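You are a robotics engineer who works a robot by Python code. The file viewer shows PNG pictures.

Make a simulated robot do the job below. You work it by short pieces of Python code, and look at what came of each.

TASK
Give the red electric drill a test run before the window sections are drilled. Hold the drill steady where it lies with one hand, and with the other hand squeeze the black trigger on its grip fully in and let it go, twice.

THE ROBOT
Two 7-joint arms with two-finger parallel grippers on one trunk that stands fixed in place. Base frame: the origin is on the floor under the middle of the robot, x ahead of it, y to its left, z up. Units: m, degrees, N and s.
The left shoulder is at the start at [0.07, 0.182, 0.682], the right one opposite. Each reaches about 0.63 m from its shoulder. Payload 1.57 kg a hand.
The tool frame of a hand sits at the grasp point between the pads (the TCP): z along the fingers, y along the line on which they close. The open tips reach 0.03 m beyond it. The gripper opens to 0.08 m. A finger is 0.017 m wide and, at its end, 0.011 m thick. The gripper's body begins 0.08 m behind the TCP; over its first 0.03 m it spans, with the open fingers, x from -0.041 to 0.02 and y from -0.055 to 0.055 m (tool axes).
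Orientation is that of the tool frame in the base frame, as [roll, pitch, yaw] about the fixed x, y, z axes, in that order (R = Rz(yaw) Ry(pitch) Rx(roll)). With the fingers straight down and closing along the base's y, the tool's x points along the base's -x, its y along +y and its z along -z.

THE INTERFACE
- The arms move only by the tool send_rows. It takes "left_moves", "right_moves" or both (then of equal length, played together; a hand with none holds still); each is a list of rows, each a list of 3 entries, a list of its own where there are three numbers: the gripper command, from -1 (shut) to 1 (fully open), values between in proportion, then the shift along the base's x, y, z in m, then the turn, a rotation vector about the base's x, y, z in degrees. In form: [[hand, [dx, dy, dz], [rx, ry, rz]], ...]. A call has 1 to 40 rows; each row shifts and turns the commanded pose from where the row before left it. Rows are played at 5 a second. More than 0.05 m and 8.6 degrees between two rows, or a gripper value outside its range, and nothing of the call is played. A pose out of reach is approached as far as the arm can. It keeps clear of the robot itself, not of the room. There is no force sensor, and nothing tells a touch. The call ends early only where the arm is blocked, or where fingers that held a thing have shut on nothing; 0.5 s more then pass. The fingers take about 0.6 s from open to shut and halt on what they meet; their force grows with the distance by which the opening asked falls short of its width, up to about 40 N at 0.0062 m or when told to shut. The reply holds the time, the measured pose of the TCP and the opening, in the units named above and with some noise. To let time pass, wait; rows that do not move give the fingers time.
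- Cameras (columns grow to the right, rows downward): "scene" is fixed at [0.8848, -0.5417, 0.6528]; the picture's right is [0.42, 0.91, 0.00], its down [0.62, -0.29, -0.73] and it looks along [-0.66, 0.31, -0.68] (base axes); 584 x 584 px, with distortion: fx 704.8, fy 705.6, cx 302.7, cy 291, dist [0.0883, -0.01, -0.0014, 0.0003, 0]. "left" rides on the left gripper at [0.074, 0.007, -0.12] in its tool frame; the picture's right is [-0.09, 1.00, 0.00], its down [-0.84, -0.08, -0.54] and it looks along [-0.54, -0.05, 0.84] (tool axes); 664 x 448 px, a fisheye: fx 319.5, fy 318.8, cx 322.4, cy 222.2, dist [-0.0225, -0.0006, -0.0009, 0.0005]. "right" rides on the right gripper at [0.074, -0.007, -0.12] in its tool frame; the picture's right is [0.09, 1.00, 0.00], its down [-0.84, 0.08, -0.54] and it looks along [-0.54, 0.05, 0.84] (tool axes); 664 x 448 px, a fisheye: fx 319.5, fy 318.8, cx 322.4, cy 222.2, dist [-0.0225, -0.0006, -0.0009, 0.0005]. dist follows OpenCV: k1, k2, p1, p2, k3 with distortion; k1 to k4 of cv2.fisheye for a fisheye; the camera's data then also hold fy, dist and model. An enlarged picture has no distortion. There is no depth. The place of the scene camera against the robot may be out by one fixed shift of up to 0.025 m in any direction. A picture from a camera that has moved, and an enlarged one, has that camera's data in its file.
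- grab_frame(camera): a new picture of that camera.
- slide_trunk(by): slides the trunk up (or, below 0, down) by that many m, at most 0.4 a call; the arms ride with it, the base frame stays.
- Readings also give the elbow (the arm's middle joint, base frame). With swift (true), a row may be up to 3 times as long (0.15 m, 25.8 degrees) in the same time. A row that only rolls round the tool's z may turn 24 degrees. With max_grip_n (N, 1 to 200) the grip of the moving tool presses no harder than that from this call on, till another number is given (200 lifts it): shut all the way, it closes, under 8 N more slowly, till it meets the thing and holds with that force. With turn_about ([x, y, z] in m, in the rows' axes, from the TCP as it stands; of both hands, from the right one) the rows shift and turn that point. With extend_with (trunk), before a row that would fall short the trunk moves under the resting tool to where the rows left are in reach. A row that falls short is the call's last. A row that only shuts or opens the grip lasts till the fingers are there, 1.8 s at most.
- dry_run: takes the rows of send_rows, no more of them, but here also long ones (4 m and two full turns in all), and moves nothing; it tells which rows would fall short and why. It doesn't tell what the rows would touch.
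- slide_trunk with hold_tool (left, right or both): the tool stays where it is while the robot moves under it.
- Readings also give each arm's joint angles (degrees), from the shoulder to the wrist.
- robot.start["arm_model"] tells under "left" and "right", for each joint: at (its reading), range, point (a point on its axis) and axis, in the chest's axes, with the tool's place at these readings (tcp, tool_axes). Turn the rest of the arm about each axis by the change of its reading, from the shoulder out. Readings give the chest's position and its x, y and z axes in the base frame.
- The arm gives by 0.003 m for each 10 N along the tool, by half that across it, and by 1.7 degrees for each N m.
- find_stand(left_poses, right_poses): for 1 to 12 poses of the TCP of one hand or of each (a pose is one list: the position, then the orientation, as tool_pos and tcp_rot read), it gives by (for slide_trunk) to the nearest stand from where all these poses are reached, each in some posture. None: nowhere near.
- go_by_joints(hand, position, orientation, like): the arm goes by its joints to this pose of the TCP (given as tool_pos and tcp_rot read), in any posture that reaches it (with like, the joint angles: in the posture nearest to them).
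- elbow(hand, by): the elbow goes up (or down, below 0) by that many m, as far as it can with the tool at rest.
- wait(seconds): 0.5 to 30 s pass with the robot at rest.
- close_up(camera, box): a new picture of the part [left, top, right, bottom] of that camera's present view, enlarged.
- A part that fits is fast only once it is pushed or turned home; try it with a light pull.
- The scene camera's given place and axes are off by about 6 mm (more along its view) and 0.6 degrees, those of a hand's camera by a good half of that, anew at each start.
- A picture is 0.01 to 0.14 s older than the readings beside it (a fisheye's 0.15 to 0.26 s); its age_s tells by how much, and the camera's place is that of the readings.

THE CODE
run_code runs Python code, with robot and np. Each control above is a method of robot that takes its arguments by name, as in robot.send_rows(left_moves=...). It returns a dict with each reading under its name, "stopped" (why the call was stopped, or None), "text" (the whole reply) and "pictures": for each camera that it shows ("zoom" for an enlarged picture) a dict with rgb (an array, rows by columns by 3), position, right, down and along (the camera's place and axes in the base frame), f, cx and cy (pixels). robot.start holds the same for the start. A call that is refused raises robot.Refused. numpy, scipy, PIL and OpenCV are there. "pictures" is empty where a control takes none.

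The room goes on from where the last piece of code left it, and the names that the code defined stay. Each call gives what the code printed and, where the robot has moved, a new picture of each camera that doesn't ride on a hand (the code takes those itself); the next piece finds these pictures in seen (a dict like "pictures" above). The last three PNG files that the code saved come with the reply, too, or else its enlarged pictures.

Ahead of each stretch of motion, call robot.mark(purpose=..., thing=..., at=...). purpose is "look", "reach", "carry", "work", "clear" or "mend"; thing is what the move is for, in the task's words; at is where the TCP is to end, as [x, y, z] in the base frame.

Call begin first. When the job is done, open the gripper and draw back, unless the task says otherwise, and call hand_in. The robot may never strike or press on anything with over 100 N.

Request:
begin()

```text
The code runs in /workdir/runs/start0.
clock: 0.0
left_tool_pos: [0.226, -0.026, 0.2857]
left_tcp_rot: [179.9, -0.2, -180.0]
left_width: 0.0797
left_joint angles: [5.9, -7.5, -52.9, 94.0, 0.2, -103.5, 53.3]
left_elbow: [0.1038, 0.1357, 0.472]
right_tool_pos: [0.253, -0.3057, 0.2877]
right_tcp_rot: [-180.0, -0.2, -179.8]
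right_width: 0.0799
right_joint angles: [-13.7, 47.3, -4.2, 106.8, 44.1, -85.1, 15.0]
right_elbow: [0.0593, -0.3412, 0.5311]
trunk travel left (down, up): [-0.319, 0.621]
chest position: [0.0011, -0.002, 0.6824]
chest axes: [[1.0, 0.0, -0.0011], [0.0, 1.0, 0.0018], [0.0011, -0.0018, 1.0]]
at 0 s; pictures: scene
```

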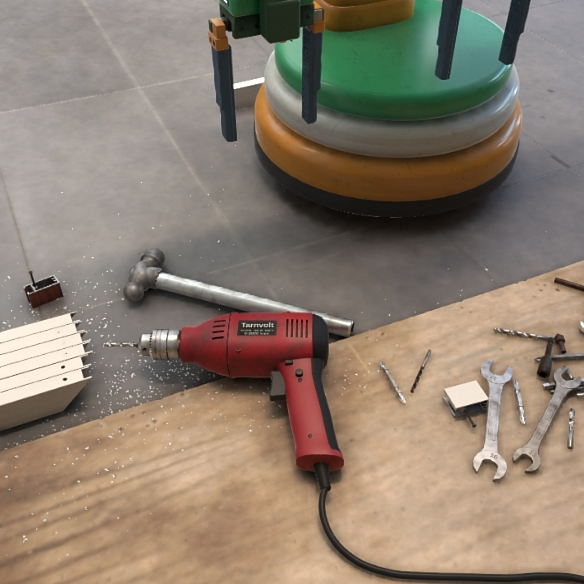

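```python
from PIL import Image
print(robot.start.keys())
print(robot.start['arm_model'])
for k,v in robot.start['pictures'].items():
    print(k,{a:b for a,b in v.items() if a!='rgb'})
z=robot.close_up(camera='scene',box=[220,290,380,450]); Z0=z['pictures']['zoom']
print({a:b for a,b in Z0.items() if a!='rgb'},Z0['rgb'].shape)
L0=robot.grab_frame(camera='left')['pictures']['left']
R0=robot.grab_frame(camera='right')['pictures']['right']
print({a:b for a,b in L0.items() if a!='rgb'})
print({a:b for a,b in R0.items() if a!='rgb'})
Image.fromarray(Z0['rgb']).save('z0.png');Image.fromarray(L0['rgb']).save('l0.png');Image.fromarray(R0['rgb']).save('r0.png')
```

```text
dict_keys(['stopped', 'text', 'clock', 'left_tool_pos', 'left_tcp_rot', 'left_width', 'left_joint angles', 'left_elbow', 'right_tool_pos', 'right_tcp_rot', 'right_width', 'right_joint angles', 'right_elbow', 'trunk travel left (down, up)', 'chest position', 'chest axes', 'pictures', 'arm_model'])
{'left': {'at': [5.88, -7.52, -52.9, 94.05, 0.21, -103.54, 53.32], 'range': [[-66.0, 170.0], [-23.0, 147.0], [-147.0, 147.0], [2.0, 144.0], [-164.0, 164.0], [-115.0, 115.0], [-172.0, 172.0]], 'point': [[0.0693, 0.131, -0.0004], [0.0693, 0.1832, -0.0005], [0.076, 0.1745, -0.065], [0.1049, 0.1366, -0.212], [0.1456, 0.0821, -0.2185], [0.2251, -0.0247, -0.186], [0.2252, -0.0248, -0.241]], 'axis': [[0.0, -1.0, 0.0018], [0.9946, 0.0002, 0.1036], [-0.1027, 0.1327, 0.9858], [-0.8015, -0.598, -0.003], [-0.5805, 0.7791, -0.2369], [-0.802, -0.5974, 0.0006], [-0.0012, 0.0025, 1.0]], 'slides': [False, False, False, False, False, False, False], 'tcp': [0.2254, -0.0252, -0.396], 'tool_axes': [[-1.0, 0.0, -0.0012], [0.0, 1.0, -0.0025], [0.0012, -0.0025, -1.0]]}, 'right': {'at': [-13.73, 47.27, -4.16, 106.79, 44.06, -85.12, 14.99], 'range':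 [[-66.0, 170.0], [-23.0, 147.0], [-147.0, 147.0], [2.0, 144.0], [-164.0, 164.0], [-115.0, 115.0], [-172.0, 172.0]], 'point': [[0.0693, -0.1286, 0.0001], [0.0693, -0.1808, 0.0002], [0.0588, -0.229, -0.0429], [0.0557, -0.3404, -0.15], [0.1205, -0.3391, -0.1714], [0.2524, -0.3036, -0.1831], [0.2524, -0.3038, -0.2381]], 'axis': [[0.0, -1.0, 0.0018], [-0.9717, 0.0004, 0.2363], [-0.1603, -0.7357, -0.6581], [0.2436, -0.6756, 0.6959], [0.9621, 0.2592, -0.0852], [0.2604, -0.9655, 0.0042], [0.0009, -0.0041, -1.0]], 'slides': [False, False, False, False, False, False, False], 'tcp': [0.2526, -0.3045, -0.3931], 'tool_axes': [[-1.0, -0.0019, -0.0009], [-0.0019, 1.0, -0.0041], [0.0009, -0.0041, -1.0]]}}
scene {'position': array([ 0.8848, -0.5417,  0.6528]), 'right': array([0.4225, 0.9064, 0.    ]), 'down': array([ 0.617 , -0.2876, -0.7325]), 'along': array([-0.6639,  0.3095, -0.6808]), 'f': 704.8, 'cx': 302.7, 'cy': 291.0, 'fy': 705.6, 'dist': array([ 0.0883, -0.01  , -0.0014,  0.0003,  0.    ]), 'model': 'radial', 'age_s': 0.108}
right {'position': array([ 0.18  , -0.3131,  0.4083]), 'right': array([-0.0931,  0.9957, -0.0018]), 'down': array([0.8376, 0.0793, 0.5405]), 'along': array([ 0.5383,  0.0488, -0.8414]), 'f': 319.5, 'cx': 322.4, 'cy': 222.2, 'fy': 318.8, 'dist': array([-0.0225, -0.0006, -0.0009,  0.0005]), 'model': 'fisheye', 'age_s': 0.2}
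left {'position': array([ 0.152 , -0.0204,  0.4066]), 'right': array([9.180e-02, 9.958e-01, 8.000e-04]), 'down': array([ 0.8366, -0.0775,  0.5423]), 'along': array([ 0.54  , -0.0492, -0.8402]), 'f': 319.5, 'cx': 322.4, 'cy': 222.2, 'fy': 318.8, 'dist': array([-0.0225, -0.0006, -0.0009,  0.0005]), 'model': 'fisheye', 'age_s': 0.226}
{'position': array([ 0.8848, -0.5417,  0.6528]), 'right': array([0.4225, 0.9064, 0.    ]), 'down': array([ 0.617 , -0.2876, -0.7325]), 'along': array([-0.6639,  0.3095, -0.6808]), 'f': 2575.2, 'cx': 301.8, 'cy': 4.6, 'age_s': 0.108} (584, 584, 3)
{'position': array([ 0.152 , -0.0204,  0.4066]), 'right': array([9.180e-02, 9.958e-01, 8.000e-04]), 'down': array([ 0.8366, -0.0775,  0.5423]), 'along': array([ 0.54  , -0.0492, -0.8402]), 'f': 319.5, 'cx': 322.4, 'cy': 222.2, 'fy': 318.8, 'dist': array([-0.0225, -0.0006, -0.0009,  0.0005]), 'model': 'fisheye', 'age_s': 0.226}
{'position': array([ 0.18  , -0.3131,  0.4083]), 'right': array([-0.0931,  0.9957, -0.0018]), 'down': array([0.8376, 0.0793, 0.5405]), 'along': array([ 0.5383,  0.0488, -0.8414]), 'f': 319.5, 'cx': 322.4, 'cy': 222.2, 'fy': 318.8, 'dist': array([-0.0225, -0.0006, -0.0009,  0.0005]), 'model': 'fisheye', 'age_s': 0.2}
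at 0 s; pictures: z0.png, l0.png, r0.png
```

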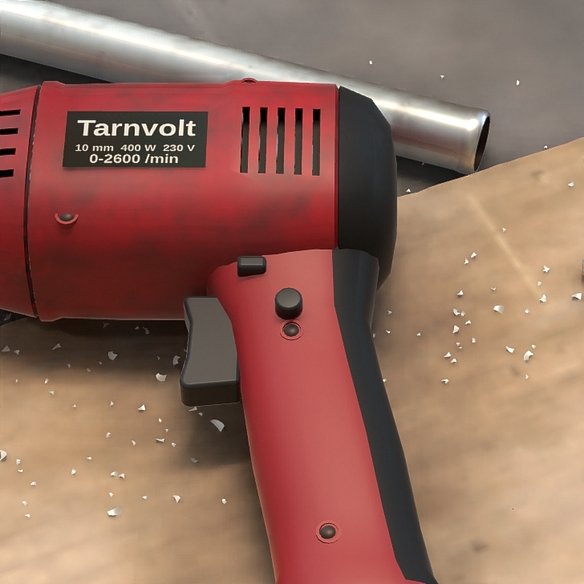

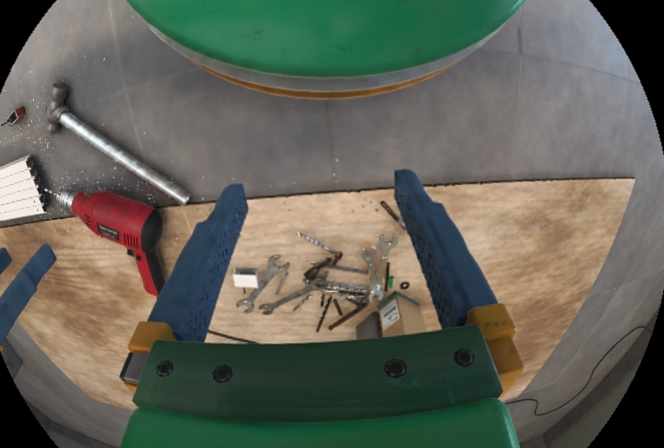

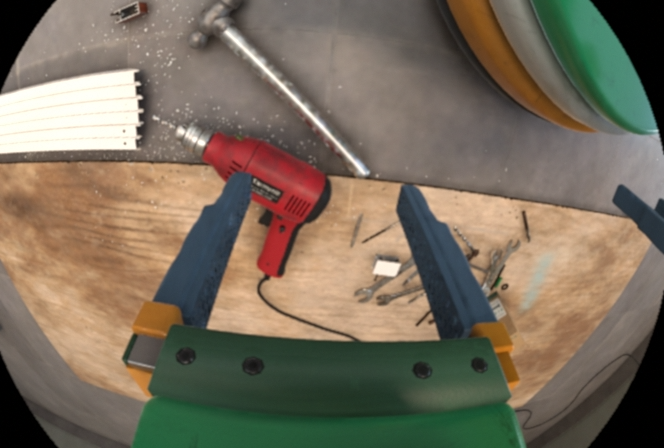

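```python
import cv2
def ray(P,u,v):
    K=np.array([[P['f'],0,P['cx']],[0,P.get('fy',P['f']),P['cy']],[0,0,1.]])
    pt=np.array([[[u,v]]],float)
    m=P.get('model')
    if m=='fisheye': n=cv2.fisheye.undistortPoints(pt,K,np.array(P['dist']))[0,0]
    elif m=='radial': n=cv2.undistortPoints(pt,K,np.array(P['dist']))[0,0]
    else: n=[(u-P['cx'])/K[0,0],(v-P['cy'])/K[1,1]]
    d=n[0]*P['right']+n[1]*P['down']+P['along']
    return np.array(P['position']),d/np.linalg.norm(d)
def proj(P,X):
    X=np.atleast_2d(X)-P['position']
    c=np.stack([X@P['right'],X@P['down'],X@P['along']],1)
    K=np.array([[P['f'],0,P['cx']],[0,P.get('fy',P['f']),P['cy']],[0,0,1.]])
    m=P.get('model')
    if m=='fisheye': r=cv2.fisheye.projectPoints(c[None],np.zeros(3),np.zeros(3),K,np.array(P['dist']))[0]
    else: r=cv2.projectPoints(c,np.zeros(3),np.zeros(3),K,np.array(P['dist']) if m=='radial' else None)[0]
    return r.reshape(-1,2)
def onz(P,u,v,z):
    o,d=ray(P,u,v); return o+d*(z-o[2])/d[2]
def tri(obs):
    A=np.zeros((3,3));b=np.zeros(3);rs=[]
    for P,u,v in obs:
        o,d=ray(P,u,v);M=np.eye(3)-np.outer(d,d);A+=M;b+=M@o;rs.append((o,M))
    X=np.linalg.solve(A,b)
    return X,[np.linalg.norm(M@(X-o)) for o,M in rs]
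np.set_printoptions(precision=4,suppress=True)
ZS=robot.close_up(camera='scene',box=[95,230,375,510])['pictures']['zoom']
ZL=robot.close_up(camera='left',box=[35,155,195,315])['pictures']['zoom']
ZR=robot.close_up(camera='right',box=[155,100,355,300])['pictures']['zoom']
for n,P in [('zs',ZS),('zl',ZL),('zr',ZR)]:
    Image.fromarray(P['rgb']).resize((P['rgb'].shape[1]*2,P['rgb'].shape[0]*2),Image.LANCZOS).save(n+'.png'); print(P['rgb'].shape,{a:b for a,b in P.items() if a!='rgb'})
```

```text
(584, 584, 3) {'position': array([ 0.8848, -0.5417,  0.6528]), 'right': array([0.4225, 0.9064, 0.    ]), 'down': array([ 0.617 , -0.2876, -0.7325]), 'along': array([-0.6639,  0.3095, -0.6808]), 'f': 1479.6, 'cx': 432.4, 'cy': 127.9, 'age_s': 0.108}
(664, 664, 3) {'position': array([ 0.152 , -0.0204,  0.4066]), 'right': array([0.0918, 0.9958, 0.0008]), 'down': array([ 0.8366, -0.0775,  0.5423]), 'along': array([ 0.54  , -0.0492, -0.8402]), 'f': 695.1, 'cx': 957.9, 'cy': 286.2, 'age_s': 0.226}
(664, 664, 3) {'position': array([ 0.18  , -0.3131,  0.4083]), 'right': array([-0.0931,  0.9957, -0.0018]), 'down': array([0.8376, 0.0793, 0.5405]), 'along': array([ 0.5383,  0.0488, -0.8414]), 'f': 907.3, 'cx': 564.3, 'cy': 411.7, 'age_s': 0.2}
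at 0 s; pictures: zs.png, zl.png, zr.png
```

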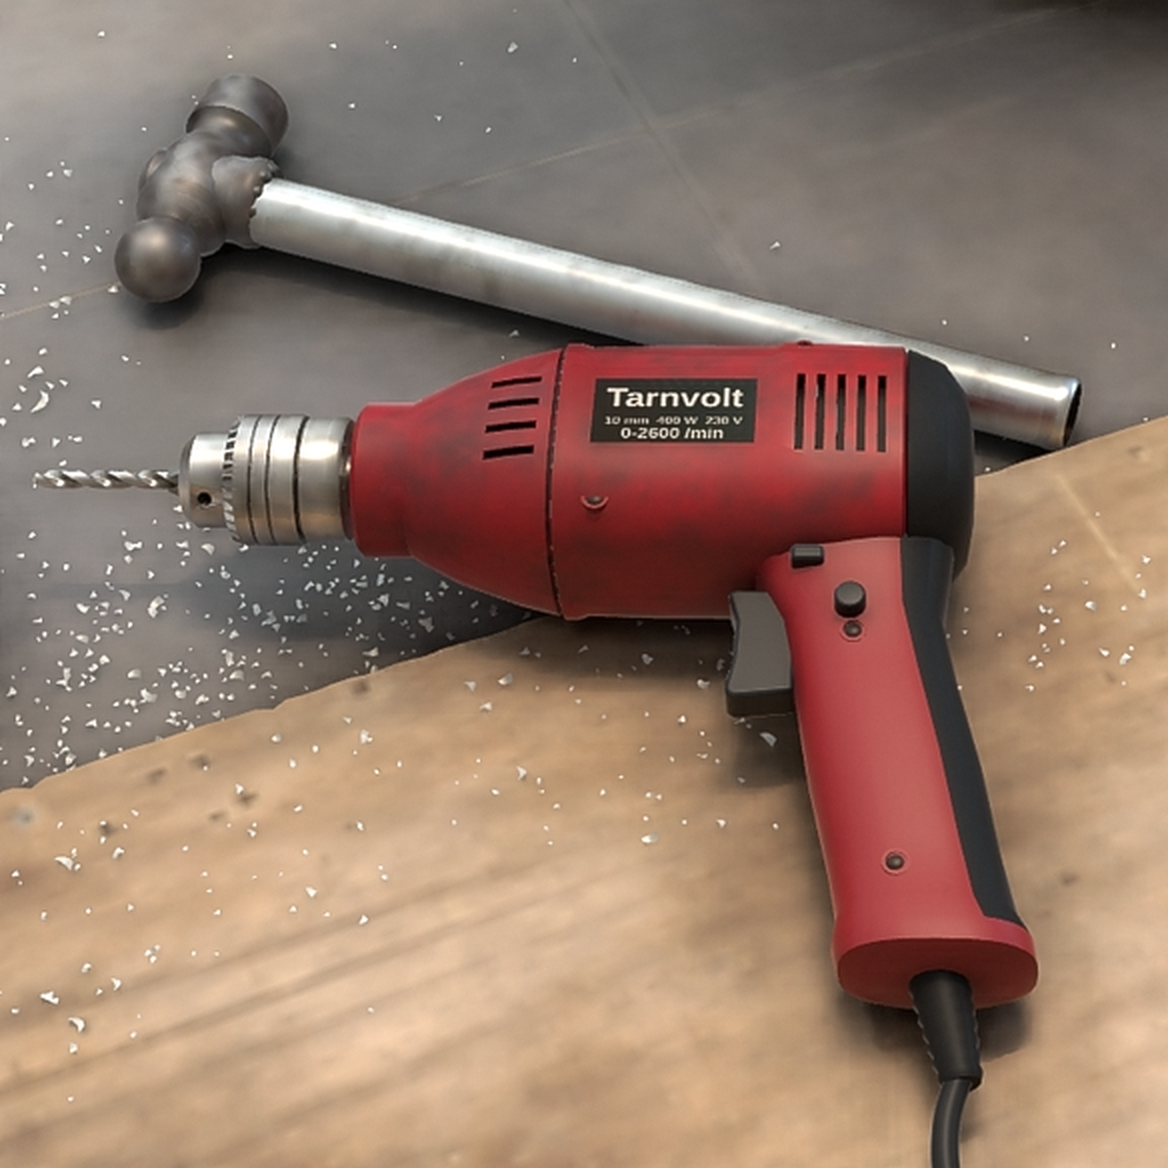

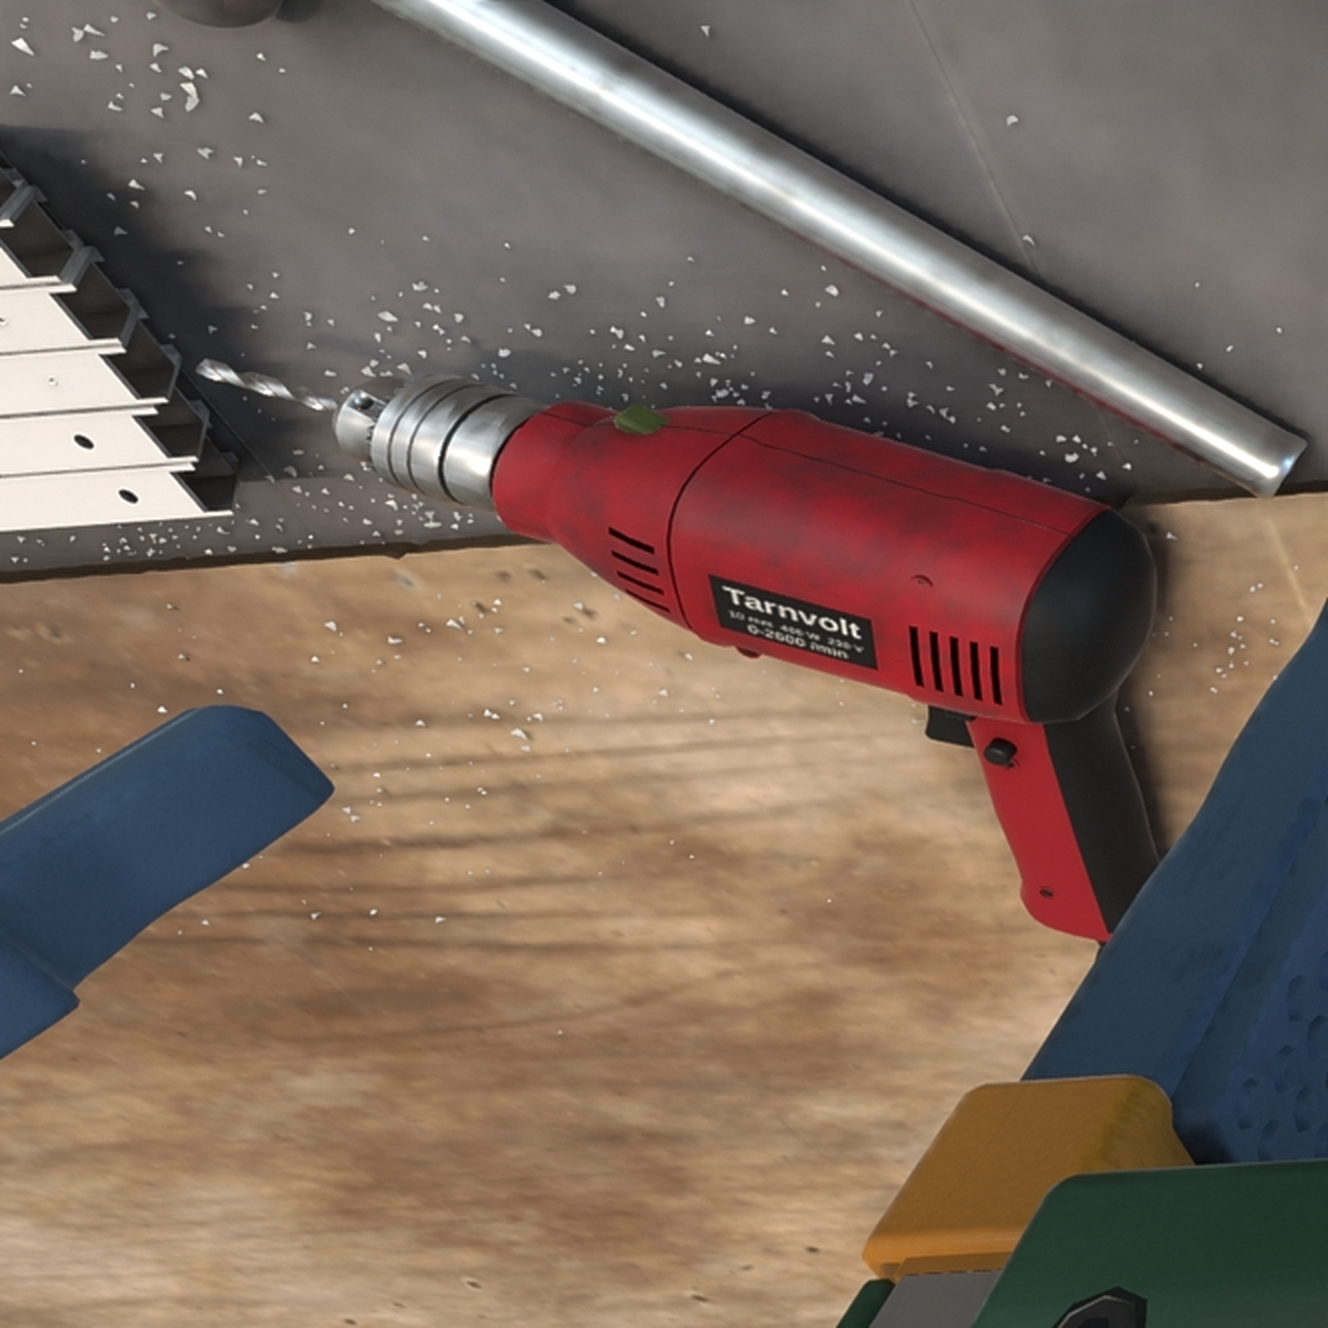

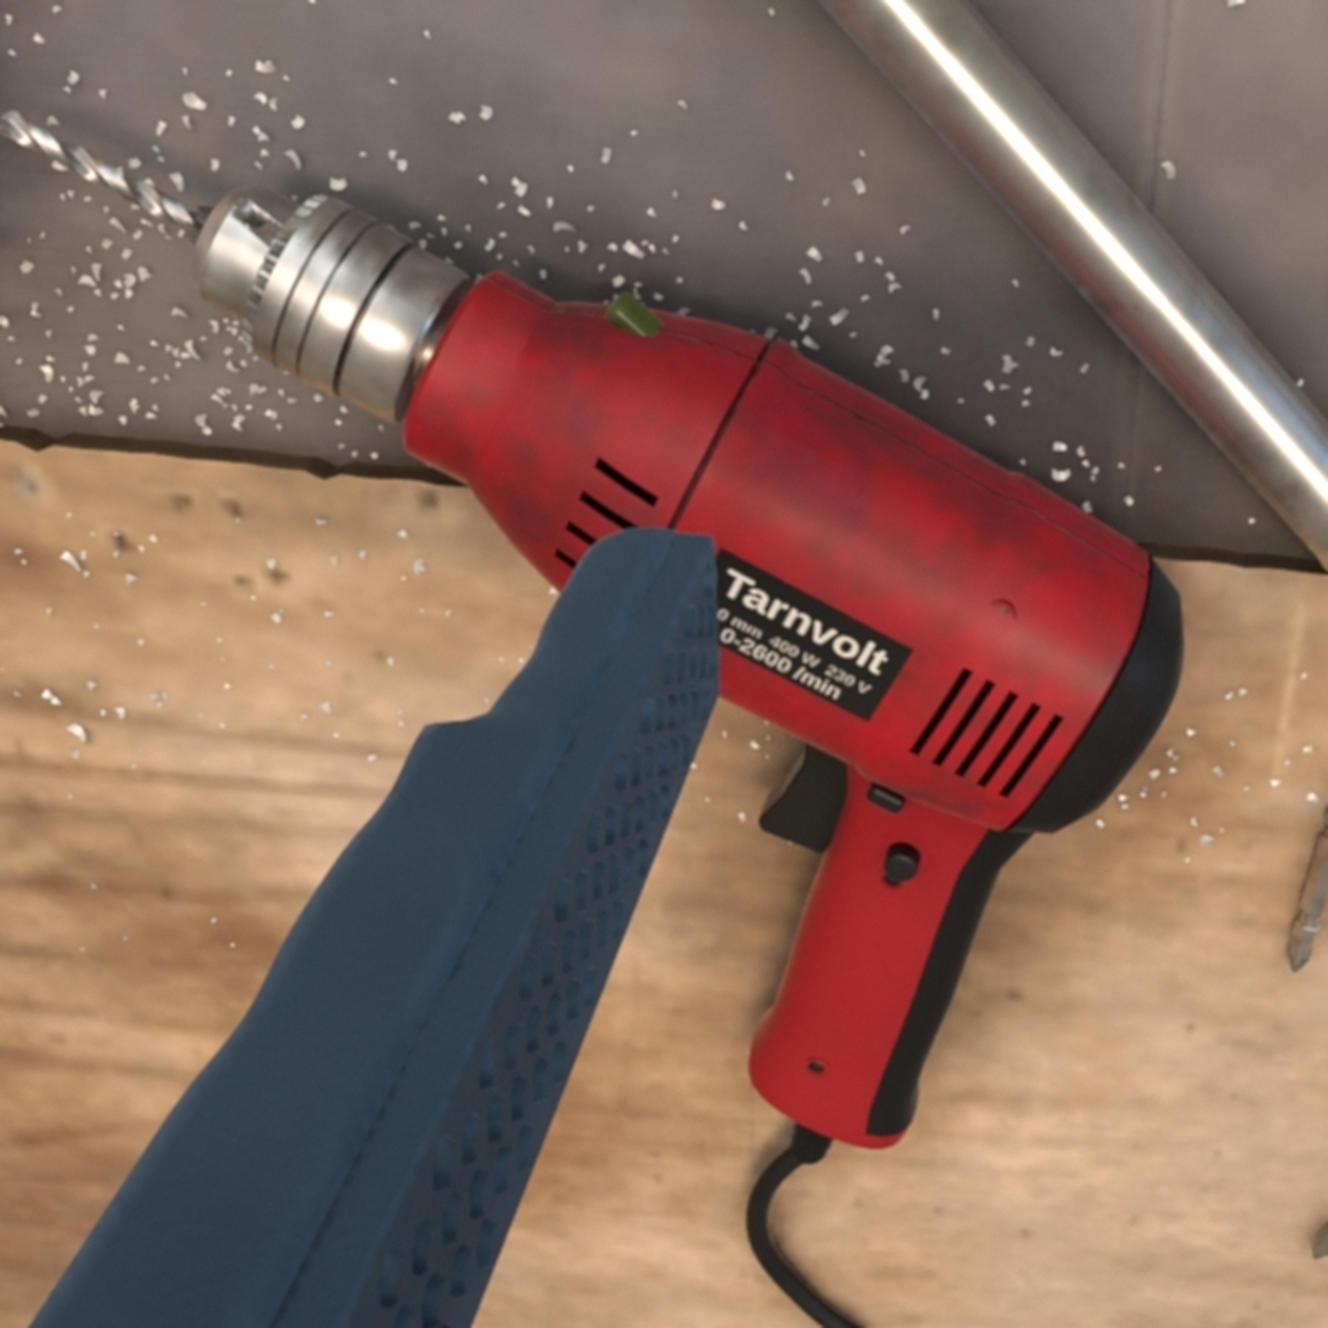

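```python
h=lambda P,u,v:(P,(u+.5)/2-.5,(v+.5)/2-.5)
F={
'label_TL':[(596,378),(709,574),(722,549)],
'label_TR':[(758,378),(872,619),(912,648)],
'label_BR':[(755,442),(878,670),(868,721)],
'label_BL':[(590,442),(720,626),None],
'screw_low':[(894,861),(1046,892),(816,1066)],
'lock_top':[(850,593),(999,750),(900,866)],
'bit_tip':[(35,478),(198,367),None],
'screw_top':[(804,343),(921,582),(1003,609)],
'trig_corner_top':[(727,690),(925,735),(760,824)],
'vent1_top':[(802,374),(913,627),(967,671)],
'vent5_bot':[(881,451),(999,703),(1005,795)],
'chip_a':[(66,861),(519,735),(78,732)],
'chip_b':[(768,739),None,None],
'chip_c':[(776,244),(1012,120),(1168,169)],
}
for k,v in F.items():
    obs=[h(P,*p) for P,p in zip([ZS,ZL,ZR],v) if p]
    if len(obs)<2: continue
    X,r=tri(obs); s=''
    if v[1] and v[2]:
        X2,r2=tri(obs[1:]); s=f'hands only {X2} {np.array(r2)}'
    print(k,X,np.array(r),s)
```

```text
label_TL [ 0.3342 -0.3745  0.0792] [0.0076 0.0033 0.0051] hands only [ 0.3345 -0.3803  0.076 ] [0.0011 0.0011]
label_TR [ 0.3532 -0.336   0.0793] [0.0089 0.0037 0.0059] hands only [ 0.3534 -0.3422  0.0759] [0.0007 0.0007]
label_BR [ 0.3724 -0.3453  0.0769] [0.0089 0.004  0.0055] hands only [ 0.3722 -0.351   0.0744] [0.0008 0.0008]
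label_BL [ 0.3526 -0.3805  0.0764] [0.0053 0.0053] 
screw_low [ 0.4922 -0.3612  0.0489] [0.0093 0.0052 0.0046] hands only [ 0.49   -0.3656  0.049 ] [0.0009 0.0009]
lock_top [ 0.4189 -0.3391  0.0605] [0.0092 0.0047 0.0055] hands only [ 0.419  -0.3449  0.0577] [0.0016 0.0016]
bit_tip [ 0.2722 -0.5154  0.0441] [0.0029 0.0029] 
screw_top [ 0.3439 -0.3182  0.0768] [0.009  0.0039 0.0059] hands only [ 0.3439 -0.3242  0.0734] [0.0008 0.0008]
trig_corner_top [ 0.4218 -0.3752  0.044 ] [0.0086 0.0046 0.0045] hands only [ 0.4205 -0.3798  0.0434] [0.0011 0.0011]
vent1_top [ 0.357  -0.3248  0.0797] [0.0092 0.0043 0.0057] hands only [ 0.3567 -0.3306  0.0771] [0.001 0.001]
vent5_bot [ 0.3889 -0.316   0.0755] [0.0092 0.0046 0.0052] hands only [ 0.388  -0.3212  0.0739] [0.0009 0.0009]
chip_a [ 0.4105 -0.5344  0.0397] [0.0063 0.0091 0.0043] hands only [ 0.4276 -0.5537  0.0155] [0.0011 0.0011]
chip_c [ 0.2504 -0.2854  0.0174] [0.0087 0.0191 0.0212] hands only [ 0.2549 -0.2961 -0.0062] [0.0182 0.0182]
at 0 s; pictures: none, as the robot has not moved
```

```python
def save(P,n,s=2,pts=None):
    im=np.array(Image.fromarray(P['rgb']).resize((P['rgb'].shape[1]*s,P['rgb'].shape[0]*s),Image.LANCZOS))
    if pts is not None:
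        for p in proj(P,np.array(pts)):
            q=tuple(int(round(x)) for x in (p+.5)*s-.5)
            if max(map(abs,q))<1e5: cv2.circle(im,q,3,(0,255,0),-1)
    Image.fromarray(im).save(n+'.png')
from scipy.spatial.transform import Rotation as Rot
def Rm(rpy): return Rot.from_euler('xyz',rpy,degrees=True).as_matrix()
st=robot.start
def tips(r,hand):
    p=np.array(r[hand+'_tool_pos']);R=Rm(r[hand+'_tcp_rot']);w=r[hand+'_width']
    return [p+R@np.array([x,s*(w/2+t),0.03]) for s in(-1,1) for x in(-.0085,.0085) for t in (0,.011)]
ZF1=robot.close_up(camera='scene',box=[205,40,335,170])['pictures']['zoom']
ZF2=robot.close_up(camera='scene',box=[420,0,540,120])['pictures']['zoom']
ZT=robot.close_up(camera='scene',box=[250,335,350,435])['pictures']['zoom']
save(ZF1,'a',pts=tips(st,'right'));save(ZF2,'b',pts=tips(st,'left'));save(ZT,'c')
```

```text
at 0 s; pictures: a.png, b.png, c.png
```

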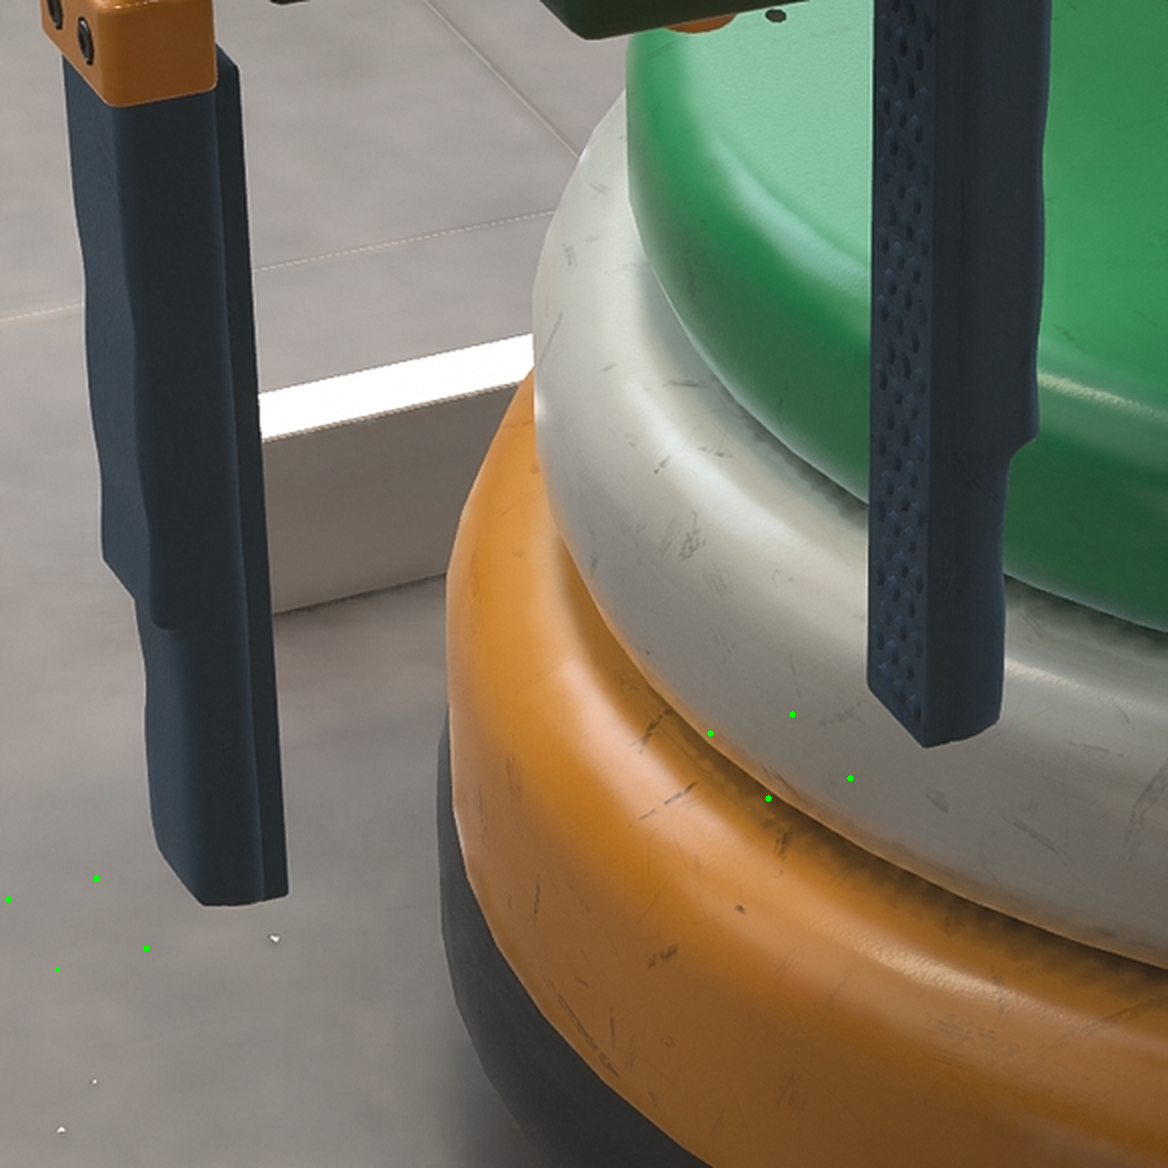

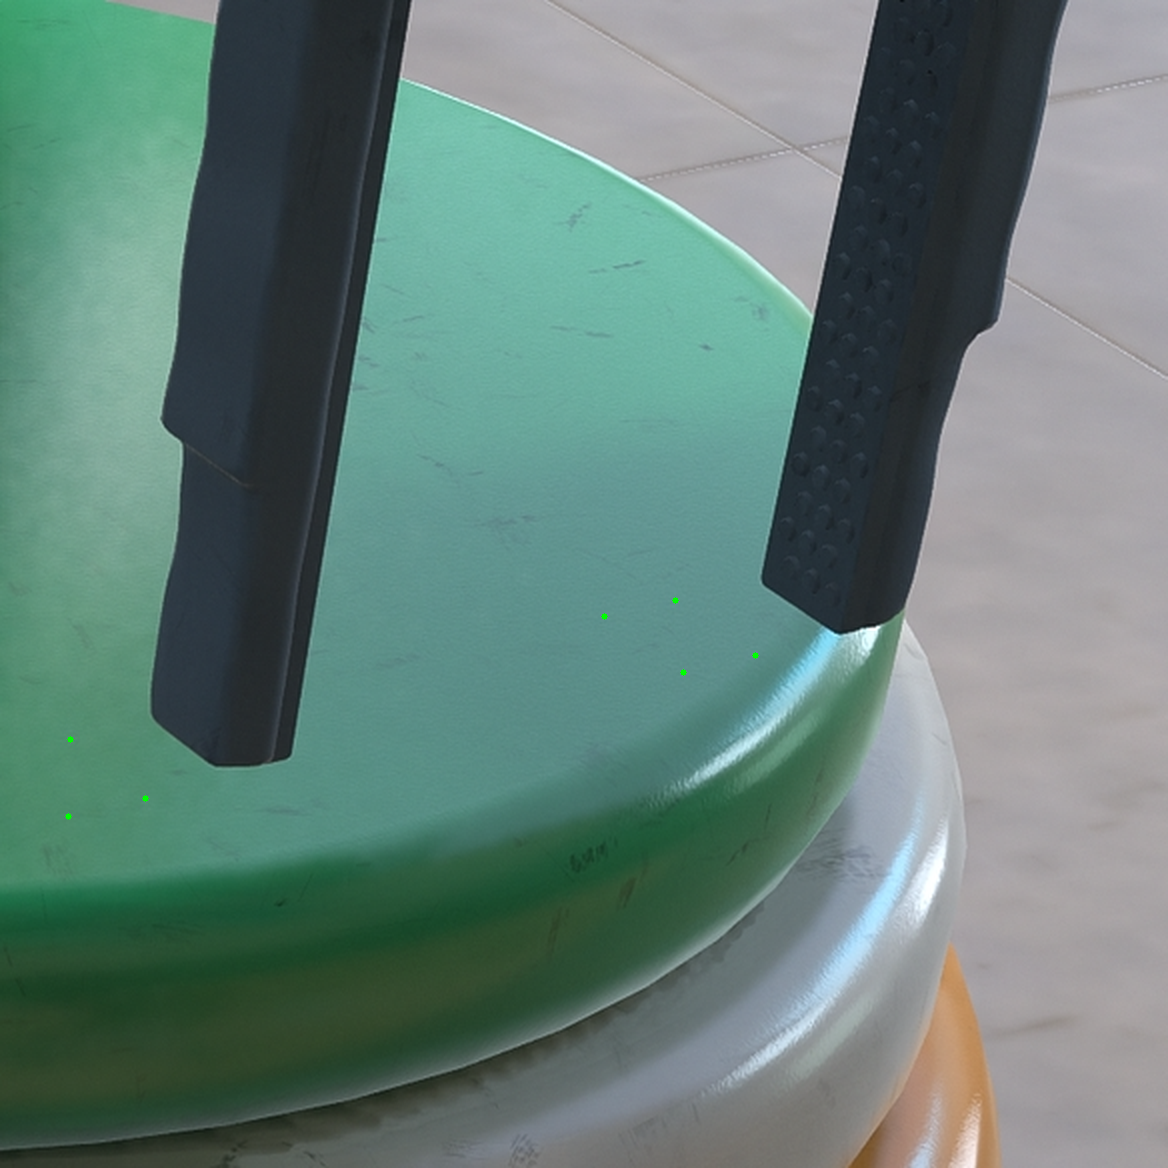

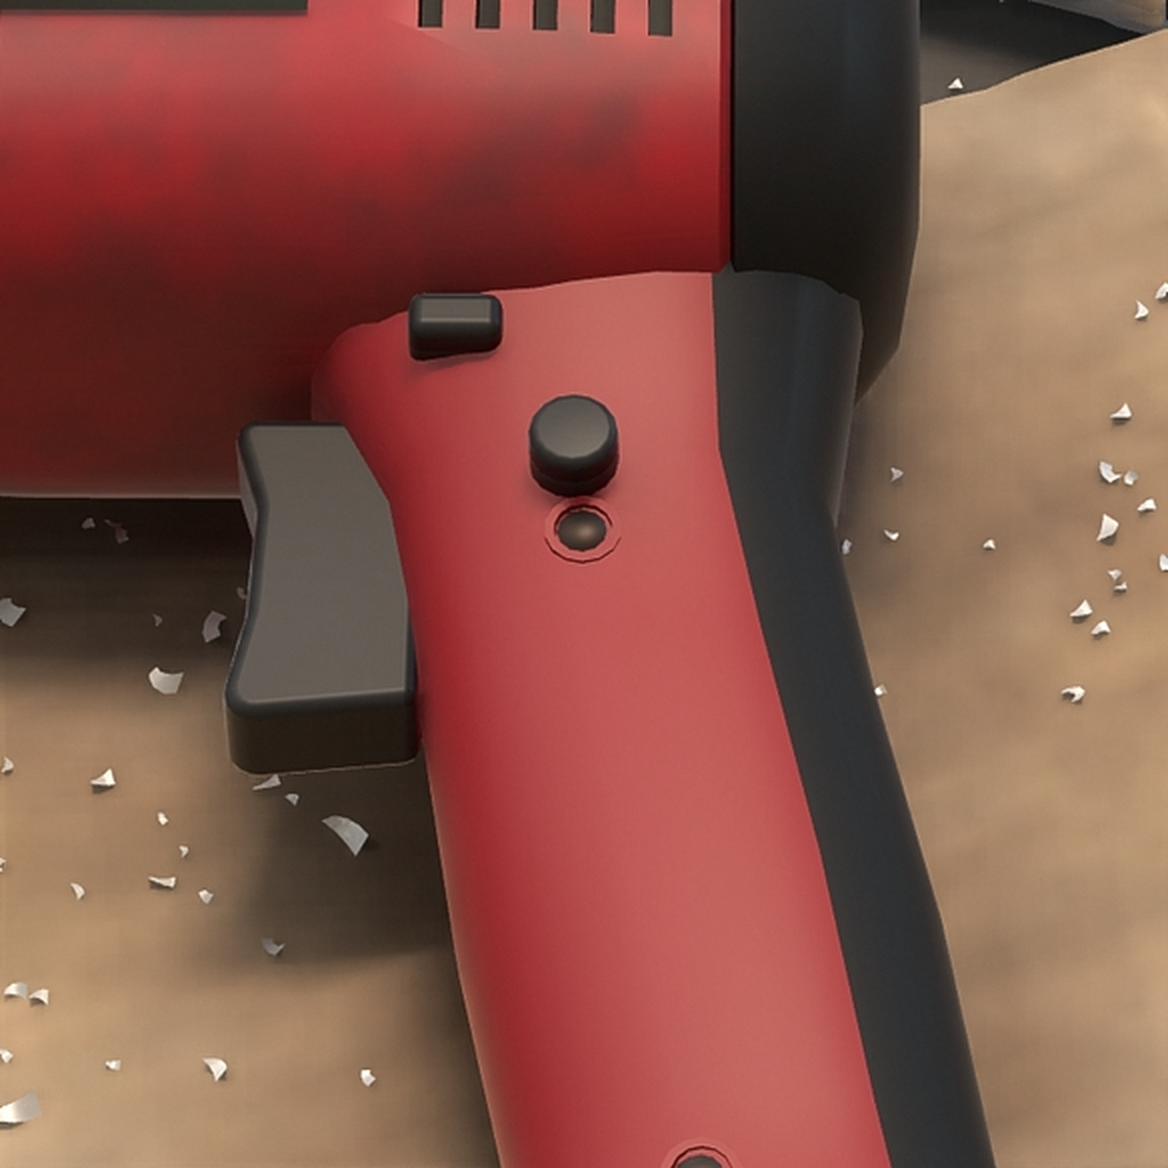

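```python
ZLF=robot.close_up(camera='left',box=[200,130,440,290])['pictures']['zoom']
ZRF=robot.close_up(camera='right',box=[200,130,440,290])['pictures']['zoom']
ZRL=robot.close_up(camera='right',box=[560,150,664,254])['pictures']['zoom']
save(ZLF,'a',pts=tips(st,'left'));save(ZRF,'b',pts=tips(st,'right'));save(ZRL,'c',pts=tips(st,'left'))
```

```text
at 0 s; pictures: a.png, b.png, c.png
```

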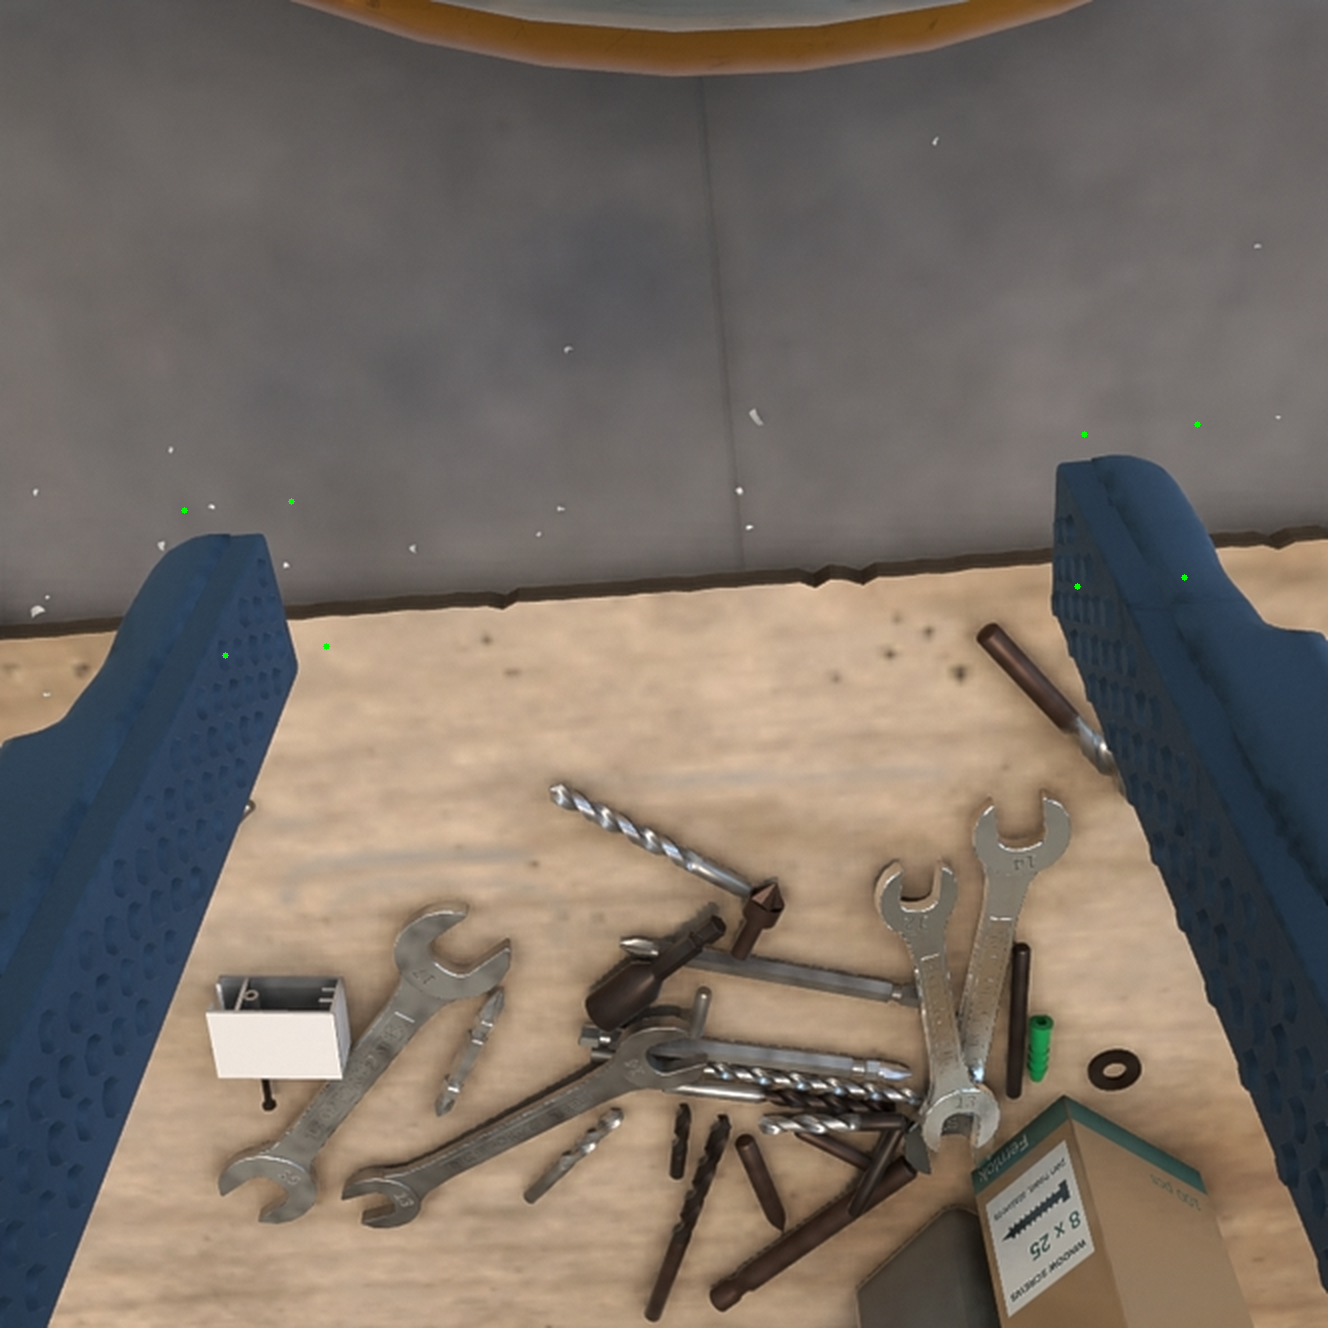

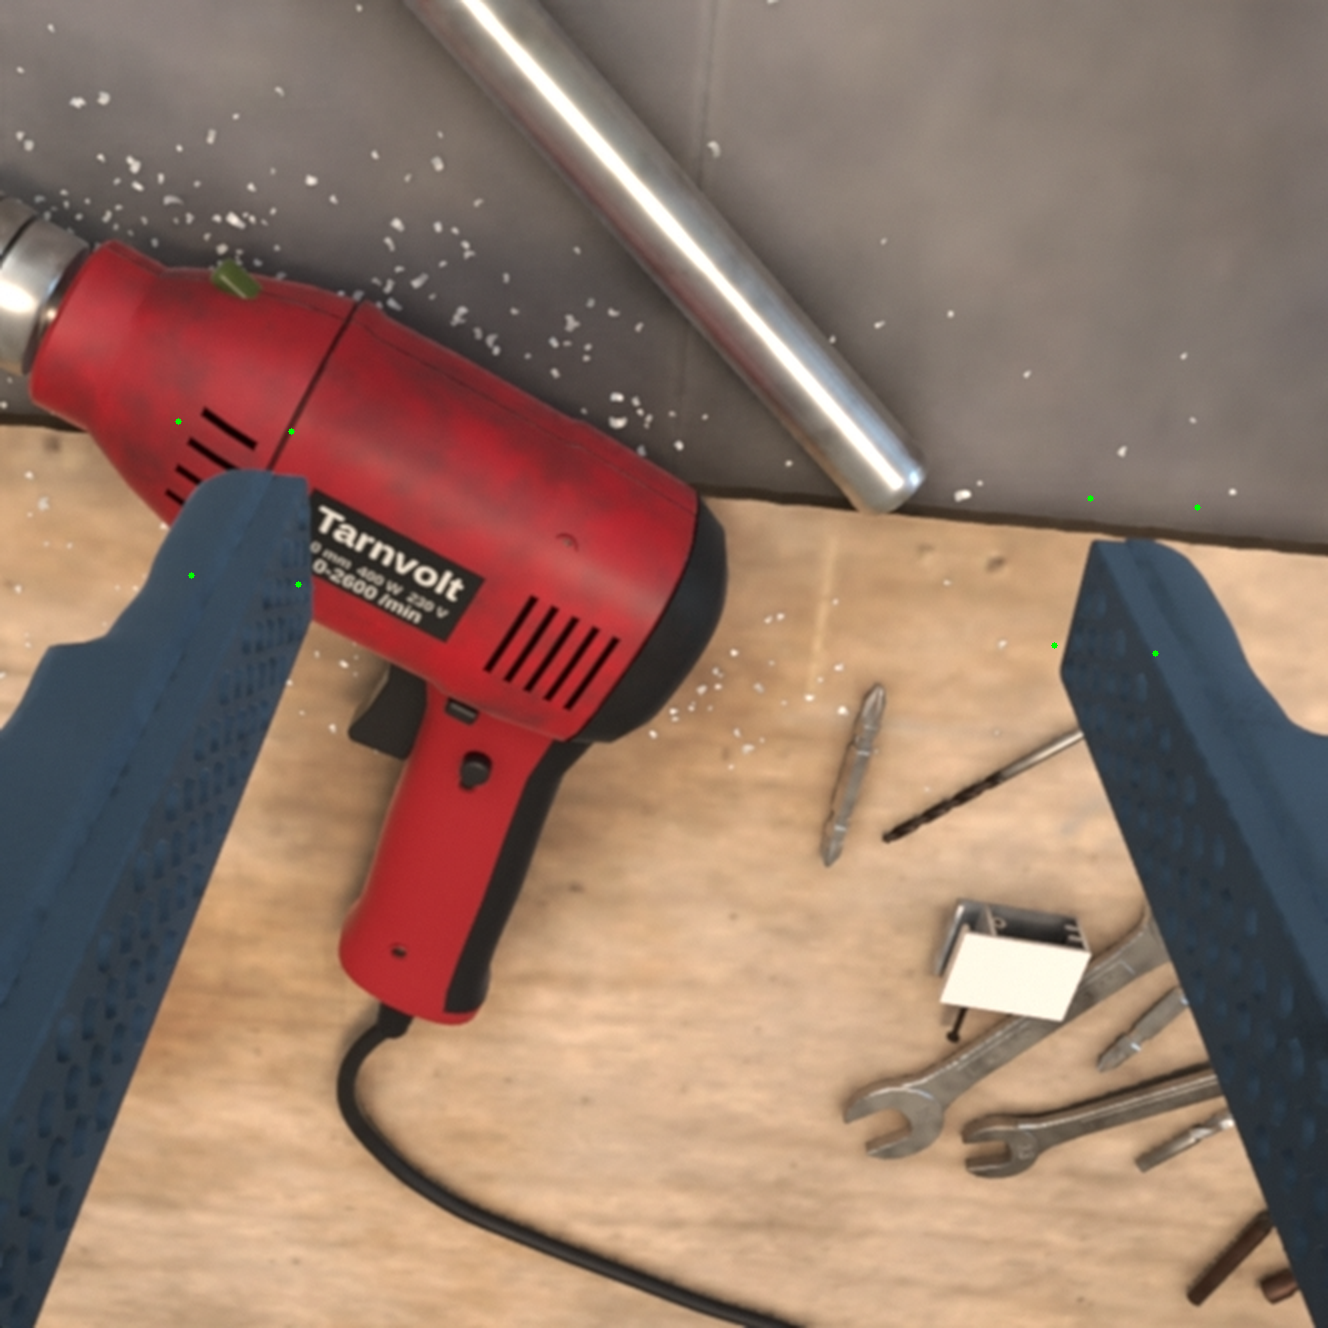

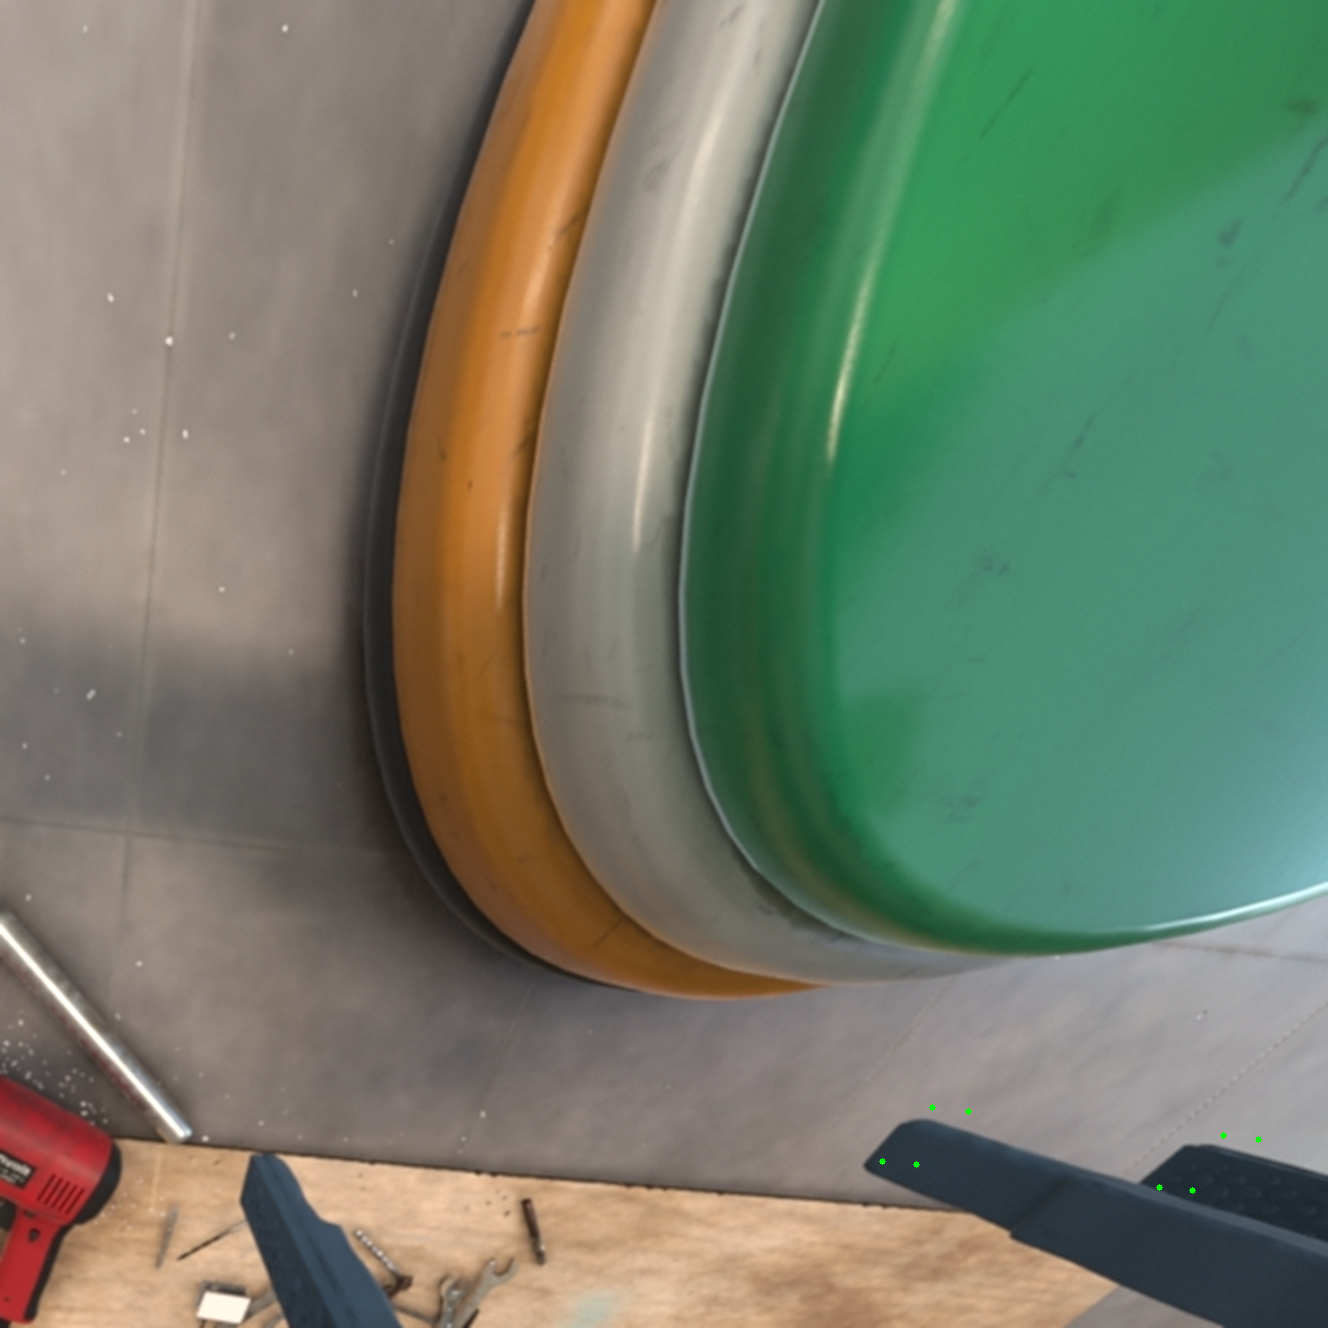

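```python
ZS2=robot.close_up(camera='scene',box=[364,270,584,490])['pictures']['zoom']
save(ZS2,'a')
```

```text
at 0 s; pictures: a.png
```

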